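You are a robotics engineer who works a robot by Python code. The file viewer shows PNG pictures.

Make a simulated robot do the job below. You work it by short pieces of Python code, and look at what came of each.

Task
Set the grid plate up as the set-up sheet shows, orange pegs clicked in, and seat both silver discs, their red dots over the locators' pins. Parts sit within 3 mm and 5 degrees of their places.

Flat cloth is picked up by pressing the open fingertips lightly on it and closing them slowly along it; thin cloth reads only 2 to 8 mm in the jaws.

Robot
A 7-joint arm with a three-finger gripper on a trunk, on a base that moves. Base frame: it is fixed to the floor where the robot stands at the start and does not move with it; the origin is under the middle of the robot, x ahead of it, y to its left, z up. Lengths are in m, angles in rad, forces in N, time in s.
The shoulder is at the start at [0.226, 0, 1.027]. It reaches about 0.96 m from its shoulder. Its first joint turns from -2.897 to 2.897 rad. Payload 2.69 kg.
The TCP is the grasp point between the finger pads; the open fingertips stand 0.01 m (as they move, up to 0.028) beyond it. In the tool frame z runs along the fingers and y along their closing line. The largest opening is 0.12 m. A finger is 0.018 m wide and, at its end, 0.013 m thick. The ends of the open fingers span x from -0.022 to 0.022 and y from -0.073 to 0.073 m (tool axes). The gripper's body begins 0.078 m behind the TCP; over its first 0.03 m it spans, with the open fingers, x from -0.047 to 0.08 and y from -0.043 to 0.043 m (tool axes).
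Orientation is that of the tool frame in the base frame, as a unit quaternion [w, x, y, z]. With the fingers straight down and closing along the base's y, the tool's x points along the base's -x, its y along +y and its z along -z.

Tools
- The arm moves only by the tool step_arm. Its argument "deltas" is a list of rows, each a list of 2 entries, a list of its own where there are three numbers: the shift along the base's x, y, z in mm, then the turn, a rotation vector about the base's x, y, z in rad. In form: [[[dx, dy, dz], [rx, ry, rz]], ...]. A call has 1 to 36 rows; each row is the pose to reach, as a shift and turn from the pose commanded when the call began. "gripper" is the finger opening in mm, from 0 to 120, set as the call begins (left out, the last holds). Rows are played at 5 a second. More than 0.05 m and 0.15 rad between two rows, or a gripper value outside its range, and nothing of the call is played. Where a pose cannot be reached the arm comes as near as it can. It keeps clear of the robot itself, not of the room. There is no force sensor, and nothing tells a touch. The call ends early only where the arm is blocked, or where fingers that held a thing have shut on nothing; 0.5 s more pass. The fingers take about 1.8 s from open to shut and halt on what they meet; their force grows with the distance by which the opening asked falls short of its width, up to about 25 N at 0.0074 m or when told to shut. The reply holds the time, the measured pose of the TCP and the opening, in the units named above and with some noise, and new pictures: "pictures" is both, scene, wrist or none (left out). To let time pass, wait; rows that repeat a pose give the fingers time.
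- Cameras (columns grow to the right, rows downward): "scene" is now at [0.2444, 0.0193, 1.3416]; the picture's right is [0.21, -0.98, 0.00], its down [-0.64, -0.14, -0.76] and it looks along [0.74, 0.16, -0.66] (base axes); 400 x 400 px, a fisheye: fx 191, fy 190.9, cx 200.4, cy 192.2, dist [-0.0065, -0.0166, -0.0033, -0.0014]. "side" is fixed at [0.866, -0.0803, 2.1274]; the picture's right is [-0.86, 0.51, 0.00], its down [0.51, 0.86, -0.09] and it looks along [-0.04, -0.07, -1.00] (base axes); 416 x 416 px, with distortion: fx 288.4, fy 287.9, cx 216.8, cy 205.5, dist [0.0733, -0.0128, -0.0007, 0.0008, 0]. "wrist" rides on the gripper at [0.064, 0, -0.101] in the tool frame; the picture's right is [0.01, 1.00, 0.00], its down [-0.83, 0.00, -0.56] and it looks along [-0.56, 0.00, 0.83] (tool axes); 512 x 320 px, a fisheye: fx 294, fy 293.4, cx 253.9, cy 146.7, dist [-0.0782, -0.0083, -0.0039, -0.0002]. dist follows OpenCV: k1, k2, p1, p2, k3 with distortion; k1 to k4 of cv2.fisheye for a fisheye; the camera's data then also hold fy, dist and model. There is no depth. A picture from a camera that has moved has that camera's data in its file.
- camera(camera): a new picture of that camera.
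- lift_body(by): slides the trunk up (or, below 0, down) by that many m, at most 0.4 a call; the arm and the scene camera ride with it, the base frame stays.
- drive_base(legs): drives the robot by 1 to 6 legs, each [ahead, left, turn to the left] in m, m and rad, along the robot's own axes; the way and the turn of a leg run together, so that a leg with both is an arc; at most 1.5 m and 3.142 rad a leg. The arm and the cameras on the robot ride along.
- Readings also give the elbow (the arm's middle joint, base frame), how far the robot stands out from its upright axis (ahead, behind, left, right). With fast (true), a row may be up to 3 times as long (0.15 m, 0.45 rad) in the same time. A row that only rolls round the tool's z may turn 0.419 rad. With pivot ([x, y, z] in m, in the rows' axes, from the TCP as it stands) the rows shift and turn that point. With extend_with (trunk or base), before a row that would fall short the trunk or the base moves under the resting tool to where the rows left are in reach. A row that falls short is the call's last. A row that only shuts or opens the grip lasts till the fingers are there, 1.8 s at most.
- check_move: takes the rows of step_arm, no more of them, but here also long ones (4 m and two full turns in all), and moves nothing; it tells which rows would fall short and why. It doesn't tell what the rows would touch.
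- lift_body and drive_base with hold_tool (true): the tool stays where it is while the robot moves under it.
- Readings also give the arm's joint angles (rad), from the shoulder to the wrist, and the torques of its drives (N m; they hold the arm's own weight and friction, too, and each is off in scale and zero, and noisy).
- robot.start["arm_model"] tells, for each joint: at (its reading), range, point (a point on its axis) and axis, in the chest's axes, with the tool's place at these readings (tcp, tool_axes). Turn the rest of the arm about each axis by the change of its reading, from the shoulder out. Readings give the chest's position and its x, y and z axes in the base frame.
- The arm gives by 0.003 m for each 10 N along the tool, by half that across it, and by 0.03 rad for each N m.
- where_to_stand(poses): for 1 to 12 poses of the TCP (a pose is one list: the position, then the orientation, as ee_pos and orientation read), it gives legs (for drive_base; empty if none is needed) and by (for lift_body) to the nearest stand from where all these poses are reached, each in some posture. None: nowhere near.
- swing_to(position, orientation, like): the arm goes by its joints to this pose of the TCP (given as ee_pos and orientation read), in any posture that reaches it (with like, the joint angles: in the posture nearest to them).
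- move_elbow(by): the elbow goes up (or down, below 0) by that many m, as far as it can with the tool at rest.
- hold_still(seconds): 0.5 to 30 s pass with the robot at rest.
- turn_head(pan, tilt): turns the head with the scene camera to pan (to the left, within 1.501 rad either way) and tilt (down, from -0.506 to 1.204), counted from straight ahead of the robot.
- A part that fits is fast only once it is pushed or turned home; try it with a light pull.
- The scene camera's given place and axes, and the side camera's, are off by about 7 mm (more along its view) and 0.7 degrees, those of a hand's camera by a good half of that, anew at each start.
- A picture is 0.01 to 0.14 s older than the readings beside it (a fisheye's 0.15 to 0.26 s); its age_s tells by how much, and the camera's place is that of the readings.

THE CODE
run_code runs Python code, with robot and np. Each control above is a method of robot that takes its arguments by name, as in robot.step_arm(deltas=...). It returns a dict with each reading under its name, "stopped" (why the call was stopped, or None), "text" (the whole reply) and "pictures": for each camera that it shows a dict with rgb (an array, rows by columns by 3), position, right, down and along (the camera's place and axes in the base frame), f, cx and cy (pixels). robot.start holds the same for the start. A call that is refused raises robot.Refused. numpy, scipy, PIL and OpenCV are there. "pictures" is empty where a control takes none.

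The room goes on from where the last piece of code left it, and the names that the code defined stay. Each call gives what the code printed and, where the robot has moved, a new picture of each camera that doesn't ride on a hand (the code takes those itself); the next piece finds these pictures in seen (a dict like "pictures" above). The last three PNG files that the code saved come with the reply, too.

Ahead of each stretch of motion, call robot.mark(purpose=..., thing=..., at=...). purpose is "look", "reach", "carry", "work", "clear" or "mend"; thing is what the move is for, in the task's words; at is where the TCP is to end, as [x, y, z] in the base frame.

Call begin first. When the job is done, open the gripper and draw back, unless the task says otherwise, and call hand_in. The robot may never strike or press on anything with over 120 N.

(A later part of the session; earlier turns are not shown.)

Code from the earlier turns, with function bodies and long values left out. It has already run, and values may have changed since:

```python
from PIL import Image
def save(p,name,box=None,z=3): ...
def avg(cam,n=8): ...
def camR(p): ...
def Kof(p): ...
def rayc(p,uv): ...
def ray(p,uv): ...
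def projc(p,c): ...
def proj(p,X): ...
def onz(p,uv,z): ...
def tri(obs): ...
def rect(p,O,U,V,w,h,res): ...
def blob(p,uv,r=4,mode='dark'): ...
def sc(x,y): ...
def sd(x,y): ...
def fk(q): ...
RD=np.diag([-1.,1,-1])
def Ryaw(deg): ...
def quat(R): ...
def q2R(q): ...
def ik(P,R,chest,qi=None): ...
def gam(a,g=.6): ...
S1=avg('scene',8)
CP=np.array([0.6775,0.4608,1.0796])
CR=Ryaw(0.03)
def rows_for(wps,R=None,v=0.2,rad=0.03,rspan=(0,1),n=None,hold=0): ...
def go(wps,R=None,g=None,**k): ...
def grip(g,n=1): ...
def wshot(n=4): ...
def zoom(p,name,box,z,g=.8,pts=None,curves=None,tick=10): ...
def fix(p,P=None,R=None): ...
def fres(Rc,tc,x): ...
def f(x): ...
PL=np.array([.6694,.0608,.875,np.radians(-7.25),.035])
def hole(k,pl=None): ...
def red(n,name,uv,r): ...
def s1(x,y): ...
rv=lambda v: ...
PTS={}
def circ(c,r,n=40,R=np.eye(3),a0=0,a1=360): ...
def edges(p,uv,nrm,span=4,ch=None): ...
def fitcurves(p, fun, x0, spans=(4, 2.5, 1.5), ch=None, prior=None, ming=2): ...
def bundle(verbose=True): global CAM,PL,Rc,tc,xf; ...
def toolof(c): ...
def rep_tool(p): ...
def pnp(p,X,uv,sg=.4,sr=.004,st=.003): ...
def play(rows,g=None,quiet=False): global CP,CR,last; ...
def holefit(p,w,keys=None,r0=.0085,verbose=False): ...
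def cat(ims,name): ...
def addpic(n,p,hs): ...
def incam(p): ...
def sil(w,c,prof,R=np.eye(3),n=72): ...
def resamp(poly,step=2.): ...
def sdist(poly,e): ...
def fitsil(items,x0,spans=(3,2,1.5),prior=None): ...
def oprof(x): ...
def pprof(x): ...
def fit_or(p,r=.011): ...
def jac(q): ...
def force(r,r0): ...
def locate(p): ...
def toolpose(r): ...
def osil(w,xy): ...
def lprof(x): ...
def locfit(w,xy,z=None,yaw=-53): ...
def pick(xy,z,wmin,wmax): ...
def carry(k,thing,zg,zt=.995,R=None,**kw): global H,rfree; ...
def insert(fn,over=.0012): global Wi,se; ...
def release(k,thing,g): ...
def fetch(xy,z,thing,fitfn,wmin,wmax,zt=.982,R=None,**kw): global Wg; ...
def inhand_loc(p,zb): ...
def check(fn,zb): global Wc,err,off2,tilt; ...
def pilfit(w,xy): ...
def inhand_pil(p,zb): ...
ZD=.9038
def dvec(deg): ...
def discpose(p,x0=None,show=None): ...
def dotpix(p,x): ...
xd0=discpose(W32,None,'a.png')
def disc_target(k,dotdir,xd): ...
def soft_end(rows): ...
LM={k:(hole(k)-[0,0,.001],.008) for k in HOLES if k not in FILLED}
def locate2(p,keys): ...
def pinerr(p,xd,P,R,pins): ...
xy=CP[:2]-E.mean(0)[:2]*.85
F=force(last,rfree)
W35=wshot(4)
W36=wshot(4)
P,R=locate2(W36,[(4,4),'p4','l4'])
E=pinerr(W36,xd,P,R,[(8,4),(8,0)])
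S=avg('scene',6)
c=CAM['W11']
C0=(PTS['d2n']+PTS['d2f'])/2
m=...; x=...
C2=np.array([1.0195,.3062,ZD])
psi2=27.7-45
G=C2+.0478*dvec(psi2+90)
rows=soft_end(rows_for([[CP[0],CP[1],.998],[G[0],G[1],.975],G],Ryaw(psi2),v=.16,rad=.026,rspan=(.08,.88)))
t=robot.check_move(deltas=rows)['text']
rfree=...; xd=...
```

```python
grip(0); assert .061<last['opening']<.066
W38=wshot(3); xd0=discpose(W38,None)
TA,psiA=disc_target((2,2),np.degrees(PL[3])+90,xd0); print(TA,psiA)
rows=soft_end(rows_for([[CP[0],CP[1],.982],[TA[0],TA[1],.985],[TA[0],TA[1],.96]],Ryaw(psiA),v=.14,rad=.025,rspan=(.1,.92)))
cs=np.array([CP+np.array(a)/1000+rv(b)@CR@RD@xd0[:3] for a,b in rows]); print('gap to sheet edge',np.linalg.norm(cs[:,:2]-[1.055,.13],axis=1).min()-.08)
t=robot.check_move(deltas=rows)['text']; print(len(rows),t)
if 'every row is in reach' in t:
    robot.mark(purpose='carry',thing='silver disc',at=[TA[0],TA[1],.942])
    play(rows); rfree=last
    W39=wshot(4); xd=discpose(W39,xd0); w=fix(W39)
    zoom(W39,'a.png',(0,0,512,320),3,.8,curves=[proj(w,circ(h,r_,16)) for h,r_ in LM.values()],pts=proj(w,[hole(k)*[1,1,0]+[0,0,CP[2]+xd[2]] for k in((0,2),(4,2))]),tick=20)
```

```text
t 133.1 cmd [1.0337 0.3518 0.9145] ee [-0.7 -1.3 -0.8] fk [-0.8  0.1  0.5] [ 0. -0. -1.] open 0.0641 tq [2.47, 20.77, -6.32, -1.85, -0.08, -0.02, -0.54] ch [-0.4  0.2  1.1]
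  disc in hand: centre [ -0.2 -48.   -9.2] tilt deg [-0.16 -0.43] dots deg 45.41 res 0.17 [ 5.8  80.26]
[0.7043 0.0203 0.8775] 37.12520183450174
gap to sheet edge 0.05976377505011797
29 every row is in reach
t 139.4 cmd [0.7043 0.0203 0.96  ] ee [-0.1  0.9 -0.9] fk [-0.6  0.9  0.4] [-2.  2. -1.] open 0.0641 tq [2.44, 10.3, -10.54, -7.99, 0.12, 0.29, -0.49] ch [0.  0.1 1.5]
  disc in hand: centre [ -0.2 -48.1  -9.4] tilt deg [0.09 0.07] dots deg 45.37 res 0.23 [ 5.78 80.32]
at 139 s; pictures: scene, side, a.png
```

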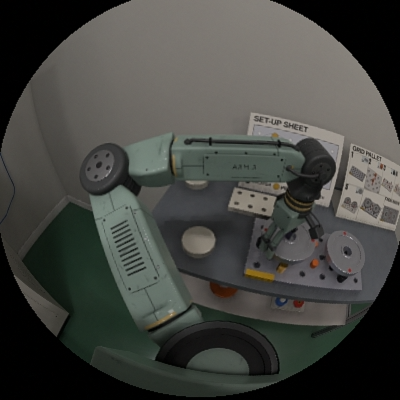

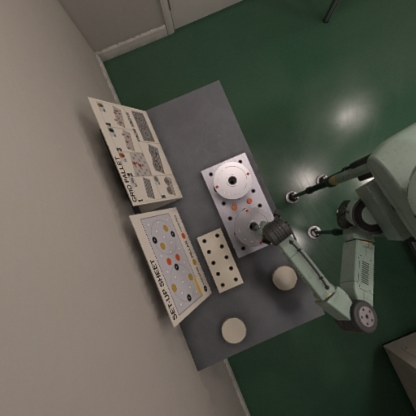

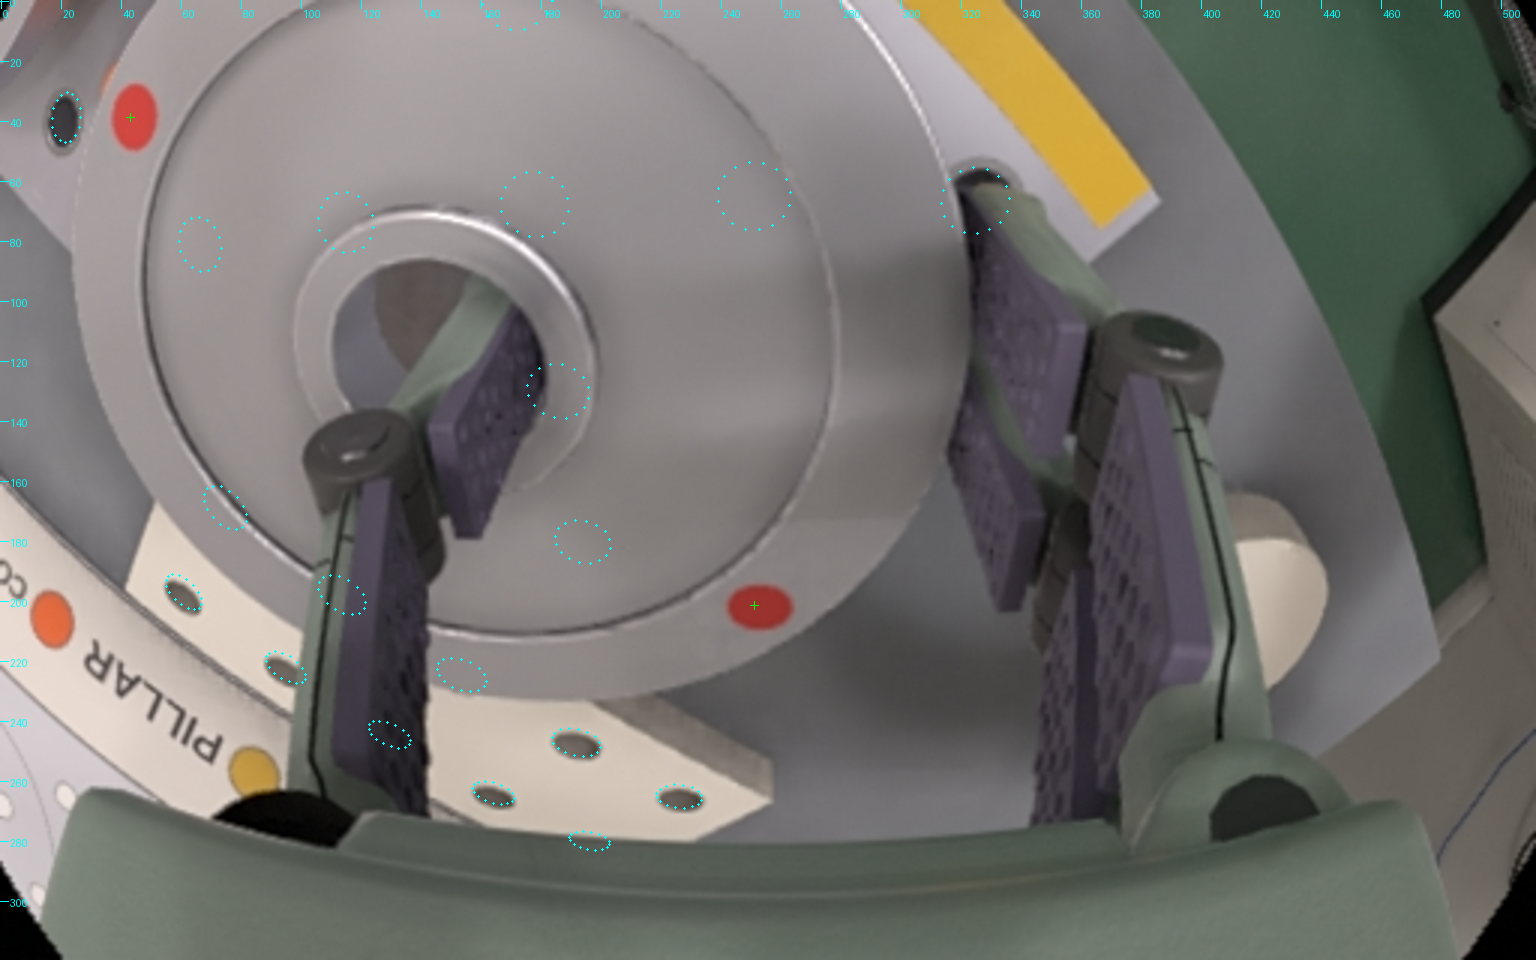

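```python
keys=[(6,4),'p1','o1','l1','l4']
P,R=locate2(W39,keys); E=pinerr(W39,xd,P,R,[(0,2),(4,2)])
assert np.abs(E[:,:2]).max()<.0025 and np.abs(E[0,:2]-E[1,:2]).max()<.0012
xy=CP[:2]-E.mean(0)[:2]*.75
go([[*xy,CP[2]-.004],[*xy,.9455]],v=.02,rad=.002); F=force(last,rfree); print('F',F)
if F[2]<5:
    go([[*xy,.9385]],n=3); print('F',force(last,rfree))
W40=wshot(4); xd=discpose(W40,xd0,'a.png')
P,R=locate2(W40,keys); E=pinerr(W40,xd,P,R,[(0,2),(4,2)])
```

```text
(6, 4) [ 1.77 -1.24  8.09] 0.08 36 True
    p1 [1.98 1.04 8.8 ] 0.08 36 True
    o1 [2.09 1.78 8.71] 0.12 36 True
    l1 [3.49 1.44 8.81] 0.08 36 True
    l4 [ 4.05 -0.24  8.94] 0.05 36 True
  P [0.7035 0.0209 0.9587] P-cmd [-0.9  0.5 -1.3] vs fk [ 0.6  0.4 -0.7 -0.3 -0.3 -1.6] rms 0.18
  pin (0, 2) [-0.6  0.4 19.8] [-0.7  0.3 19.9]
  pin (4, 2) [-1.   0.5 20. ] [-1.   0.4 20.1]
t 140.8 cmd [0.7049 0.02   0.9455] ee [-0.6 -0.3 -0.9] fk [-1.1  0.1  0.6] [ 2.  1. -2.] open 0.0641 tq [2.15, 10.48, -10.19, -6.87, 0.41, 0.4, -0.39] ch [0.  0.  1.6]
F [-1.   0.3  2.9]
t 141.6 cmd [0.7049 0.02   0.9385] ee [-0.8 -0.5  3.3] fk [-0.8  0.4  2.2] [ 3. -6. -3.] open 0.0641 tq [2.39, 9.35, -7.21, -5.97, 0.58, 0.6, -0.4] ch [0.1 0.5 0.1]
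F [-2.   1.  12.8]
  disc in hand: centre [ -0.1 -48.1  -9.5] tilt deg [0.04 0.04] dots deg 45.35 res 0.18 [ 5.78 80.33]
    (6, 4) [-0.83  0.36  7.93] 0.11 36 True
    p1 [ 0.6  -0.41  8.91] 0.05 36 True
    o1 [ 0.84 -0.04  8.6 ] 0.12 26 True
    l1 [2.06 0.9  9.62] 0.16 19 False
    l4 [ 0.32 -0.54  8.8 ] 0.07 36 True
  P [0.7043 0.0206 0.9407] P-cmd [-0.7  0.6  2.2] vs fk [-0.9  0.5  1.1  0.1  0.3 -0. ] rms 0.21
  pin (0, 2) [0.4 0.3 2.1] [0.4 0.2 2.2]
  pin (4, 2) [-0.   0.4  1.7] [-0.   0.3  1.8]
at 142 s; pictures: scene, side, a.png
```

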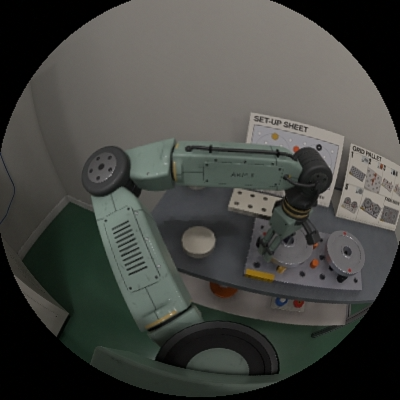

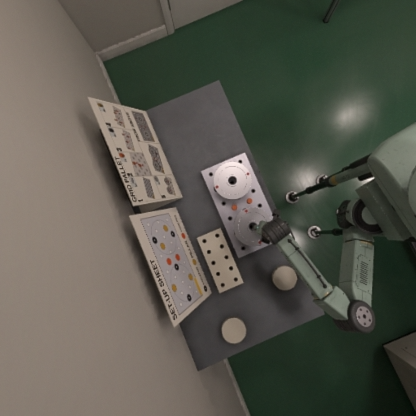

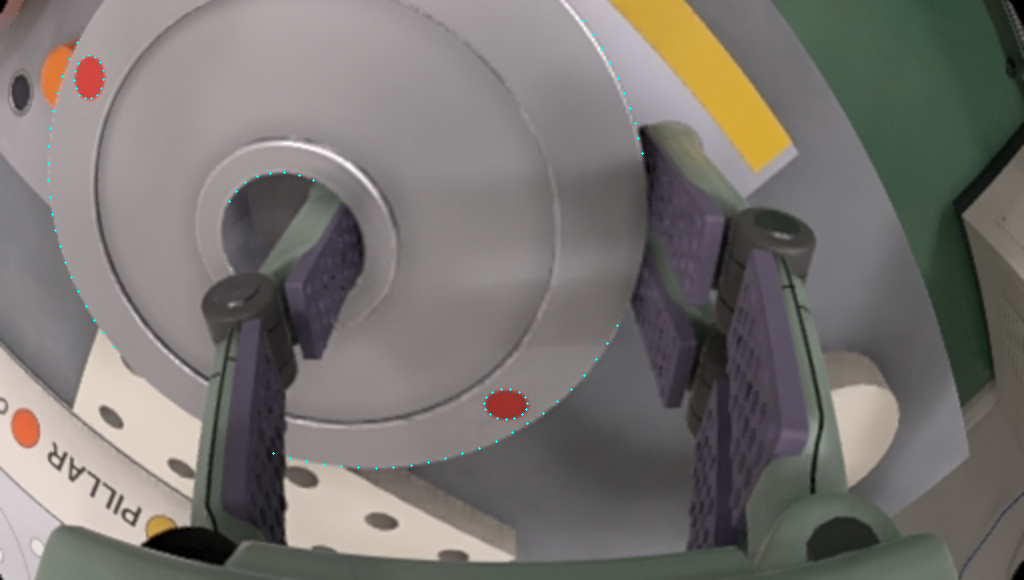

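```python
END=[0.70,0.30,1.05]
robot.mark(purpose='clear',thing='silver disc',at=END)
grip(78)
W41=wshot(3); xd=discpose(W41,xd0); P,R=locate2(W41,keys); E=pinerr(W41,xd,P,R,[(0,2),(4,2)])
go([[CP[0],CP[1],1.0]],v=.1)
W42=wshot(3)
go([END],g=120,v=.2)
S9=avg('scene',10); D9=avg('side',10)
d=dict(CAM['D0']); d['f32']=D9['f32']; d['rgb']=D9['rgb']
vis=[(0,0),(4,0),(6,0),(10,0),(6,4)]
sc_=dict(S9); dR=camR(CAM['S1'])@camR(S1).T; M=dR@camR(S9); sc_['right'],sc_['down'],sc_['along']=M.T; sc_['position']=S9['position']+CAM['S1']['position']-S1['position']
for k in vis: print('hole',k,((tri([(c_,blob(c_,proj(c_,hole(k))[0],4)) for c_ in(d,sc_)])[0]-hole(k))*1000).round(1))
for k in[(0,2),(4,2),(8,0),(8,4)]:
    t=hole(k)+[0,0,.0542]; print('dot',k,((tri([(c_,blob(c_,proj(c_,t)[0],3,'red')) for c_ in(d,sc_)])[0]-t)*1000).round(1))
zoom(S9,'a.png',(160,100,400,305),6,.7,tick=0)
U=-dvec(np.degrees(PL[3])+90); V=-dvec(np.degrees(PL[3]))
Image.fromarray(gam(rect(d,hole((0,4))-U*.42-V*.5,U,V,1.15,.75,.0008),.8)).save('b.png')
zoom(W42,'c.png',(0,0,512,320),2,.8,tick=0)
```

```text
t 142.4 cmd [0.7049 0.02   0.9385] ee [-0.6 -0.1 -0.3] fk [-0.4  0.6 -0.9] [ 3.  1. -1.] open 0.0776 tq [2.02, 9.49, -7.43, -5.23, -0.12, -0.03, -0.49] ch [ 0.1  0.5 -0.1]
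  disc in hand: centre [ -0.4 -47.9  -6. ] tilt deg [-0.31 -0.56] dots deg 45.35 res 0.21 [ 5.79 80.15]
    (6, 4) [0.19 0.3  8.  ] 0.1 36 True
    p1 [0.1  0.05 8.81] 0.08 36 True
    o1 [ 2.36  2.42 11.09] 0.16 17 False
    l1 [14.19 11.7  31.14] 0.6 11 False
    l4 [0.43 0.2  8.78] 0.09 36 True
  P [0.7043 0.0204 0.9376] P-cmd [-0.7  0.4 -0.9] vs fk [ 0.   0.1 -0.  -0.3 -0.2  0.1] rms 0.06
  pin (0, 2) [0.  0.2 2.3] [-0.2  0.   2.5]
  pin (4, 2) [-0.6  0.3  1.9] [-0.5  0.1  1.7]
t 143.8 cmd [0.7049 0.02   1.    ] ee [ 0.4 -0.8  0.8] fk [-0.2  0.6 -0.6] [ 0.  4. -1.] open 0.0776 tq [2.71, 10.15, -6.89, -6.27, -0.22, -0.19, -0.45] ch [0.1 0.5 0.5]
t 146.3 cmd [0.7  0.3  1.05] ee [-1.4  0.2  0. ] fk [-0.9 -0.9 -0.7] [ 0.  1. -3.] open 0.1202 tq [2.58, 10.66, -6.62, -5.51, 0.0, -0.25, -0.54] ch [ 0.   0.5 -0.3]
hole (0, 0) [-0.  -1.1  0.9]
hole (4, 0) [-0.2 -0.5  0.2]
hole (6, 0) [-0.2 -0.3  0.9]
hole (10, 0) [-0.9 -0.8  0.5]
hole (6, 4) [-2.1 -1.3  1.2]
dot (0, 2) [ 0.8 -0.8  0.3]
dot (4, 2) [-1.9 -4.2  8.3]
dot (8, 0) [ 0.3 -0.1  0.9]
dot (8, 4) [ 0.2 -1.   0.5]
at 146 s; pictures: scene, side, a.png, b.png, c.png
```

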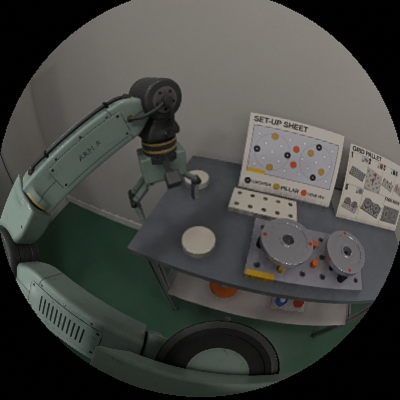

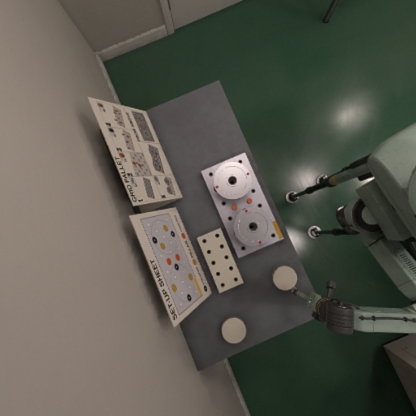

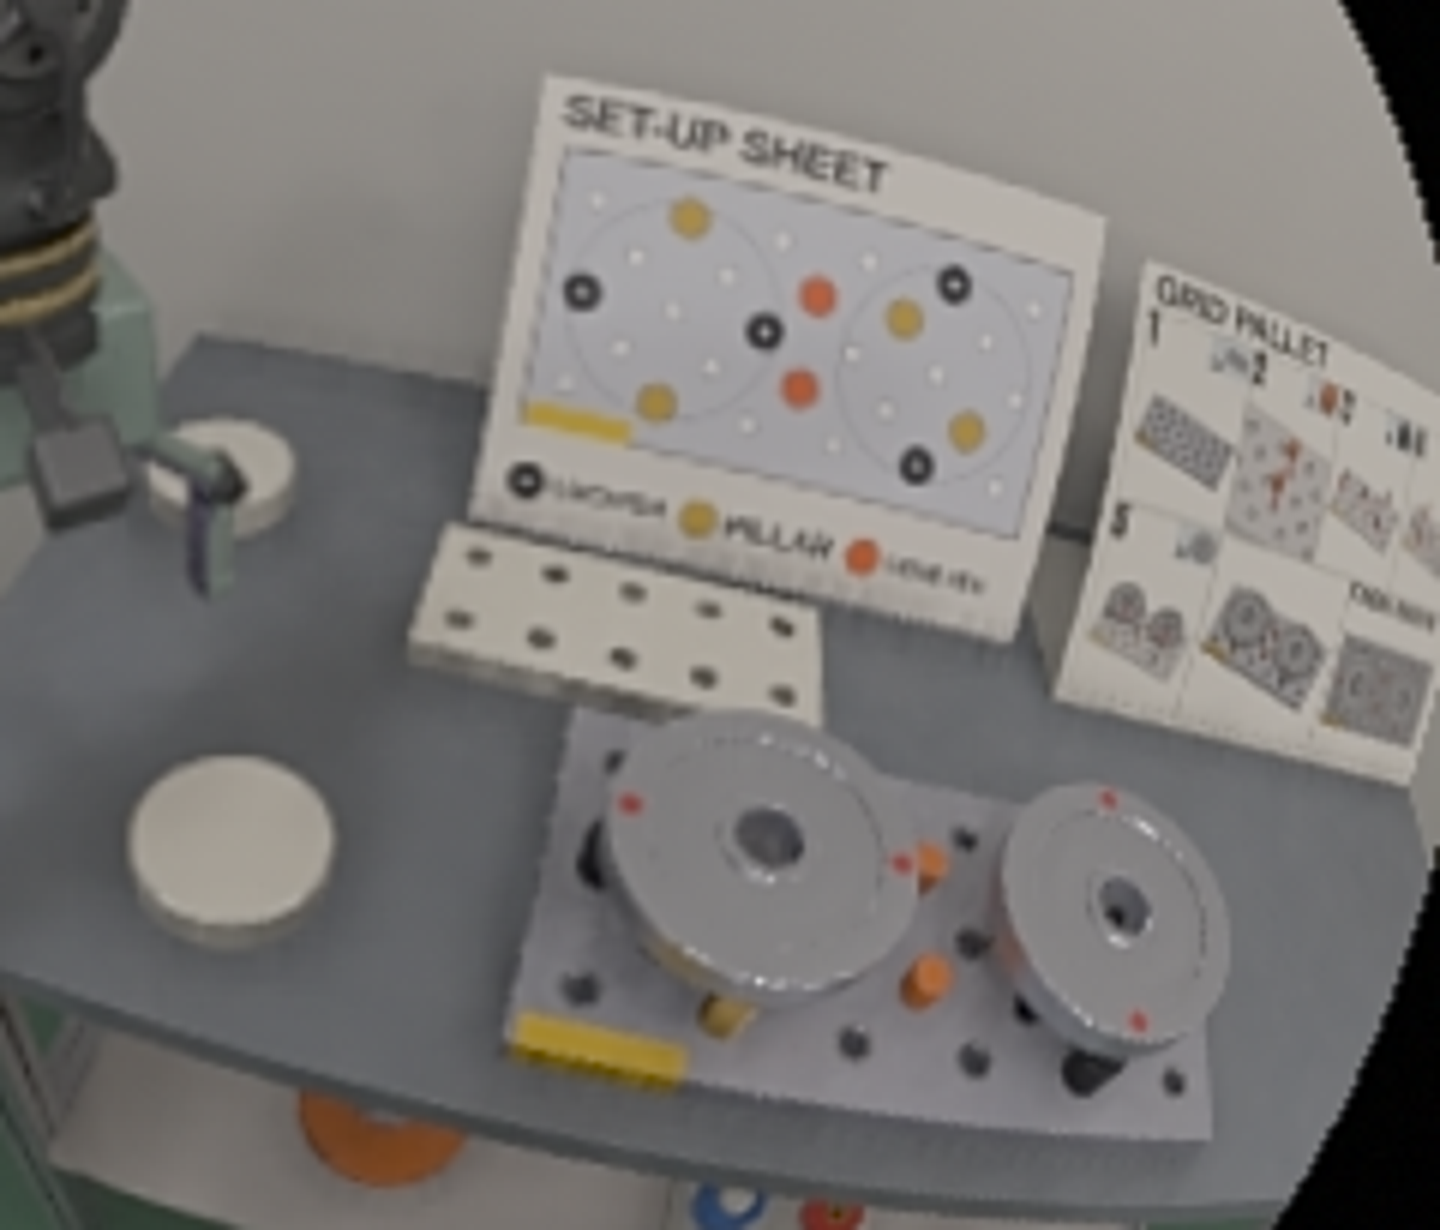

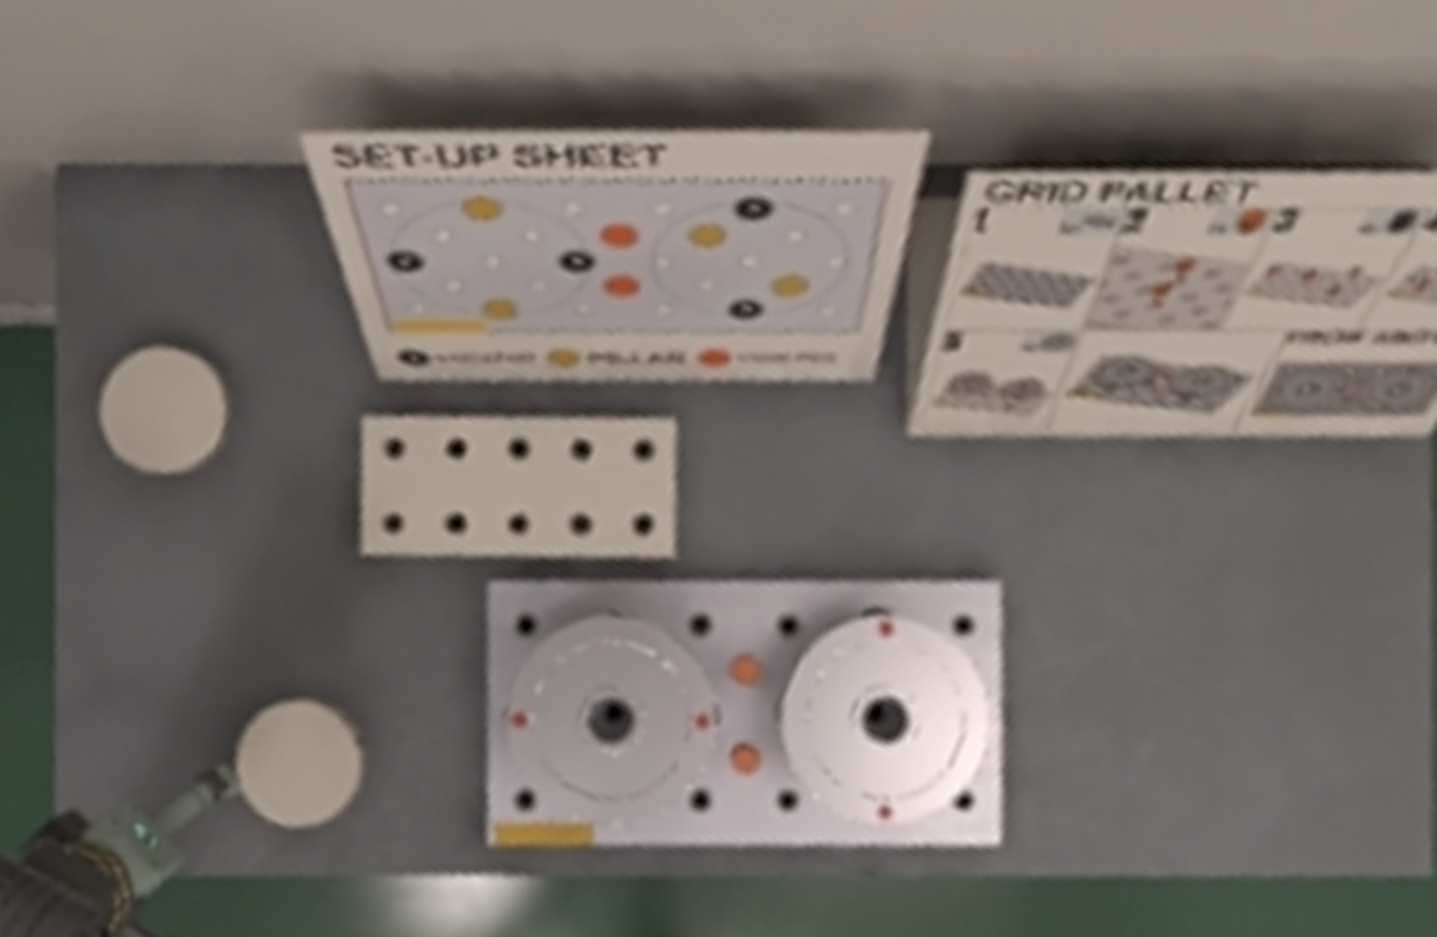

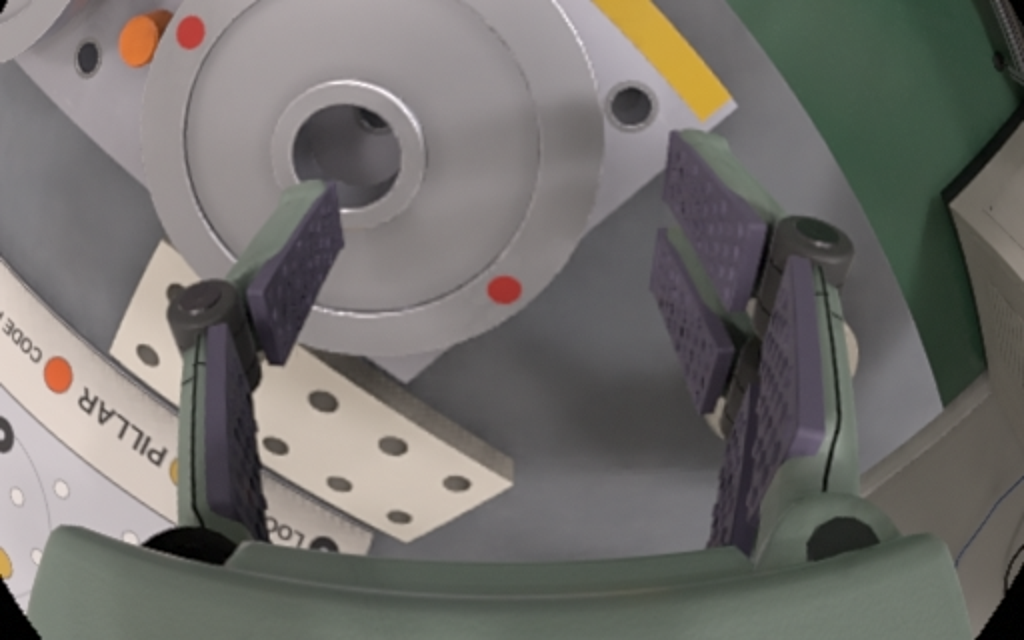

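```python
t=hole((4,2))+[0,0,.0542]
print('side alone',((onz(d,blob(d,proj(d,t)[0],3,'red'),t[2])[0]-t)*1000).round(1))
P,R=locate2(W42,[(6,4),(0,0),'p1','p2','o1','o2','l1','l4']); w=fix(W42,P,R)
for k in[(0,2),(4,2)]:
    t=hole(k)+[0,0,.0542]; print(k,((tri([(w,blob(w,proj(w,t)[0],10,'red')),(d,blob(d,proj(d,t)[0],3,'red'))])[0]-t)*1000).round(1))
```

```text
side alone [-0.3 -0.6  0. ]
    (6, 4) [ 2.8  -1.34  8.09] 0.07 36 True
    (0, 0) [0.97 1.46 8.14] 0.13 36 True
    p1 [3.01 0.75 8.91] 0.1 36 True
    p2 [2.99 0.52 8.76] 0.09 36 True
    o1 [3.19 1.38 8.67] 0.08 36 True
    o2 [3.81 1.37 8.61] 0.06 36 True
    l1 [3.56 0.77 8.69] 0.07 36 True
    l4 [ 3.74 -0.29  8.91] 0.05 36 True
  P [0.7036 0.0202 0.9973] P-cmd [-1.3  0.2 -2.7] vs fk [ 0.6 -0.3  0.4 -1.1 -0.4 -2. ] rms 0.23
(0, 2) [ 0.8 -0.2 -0.4]
(4, 2) [-0.1 -0.3 -0.6]
at 146 s; pictures: none, as the robot has not moved
```

Request:
hand_in()

```text
Handed in.
```

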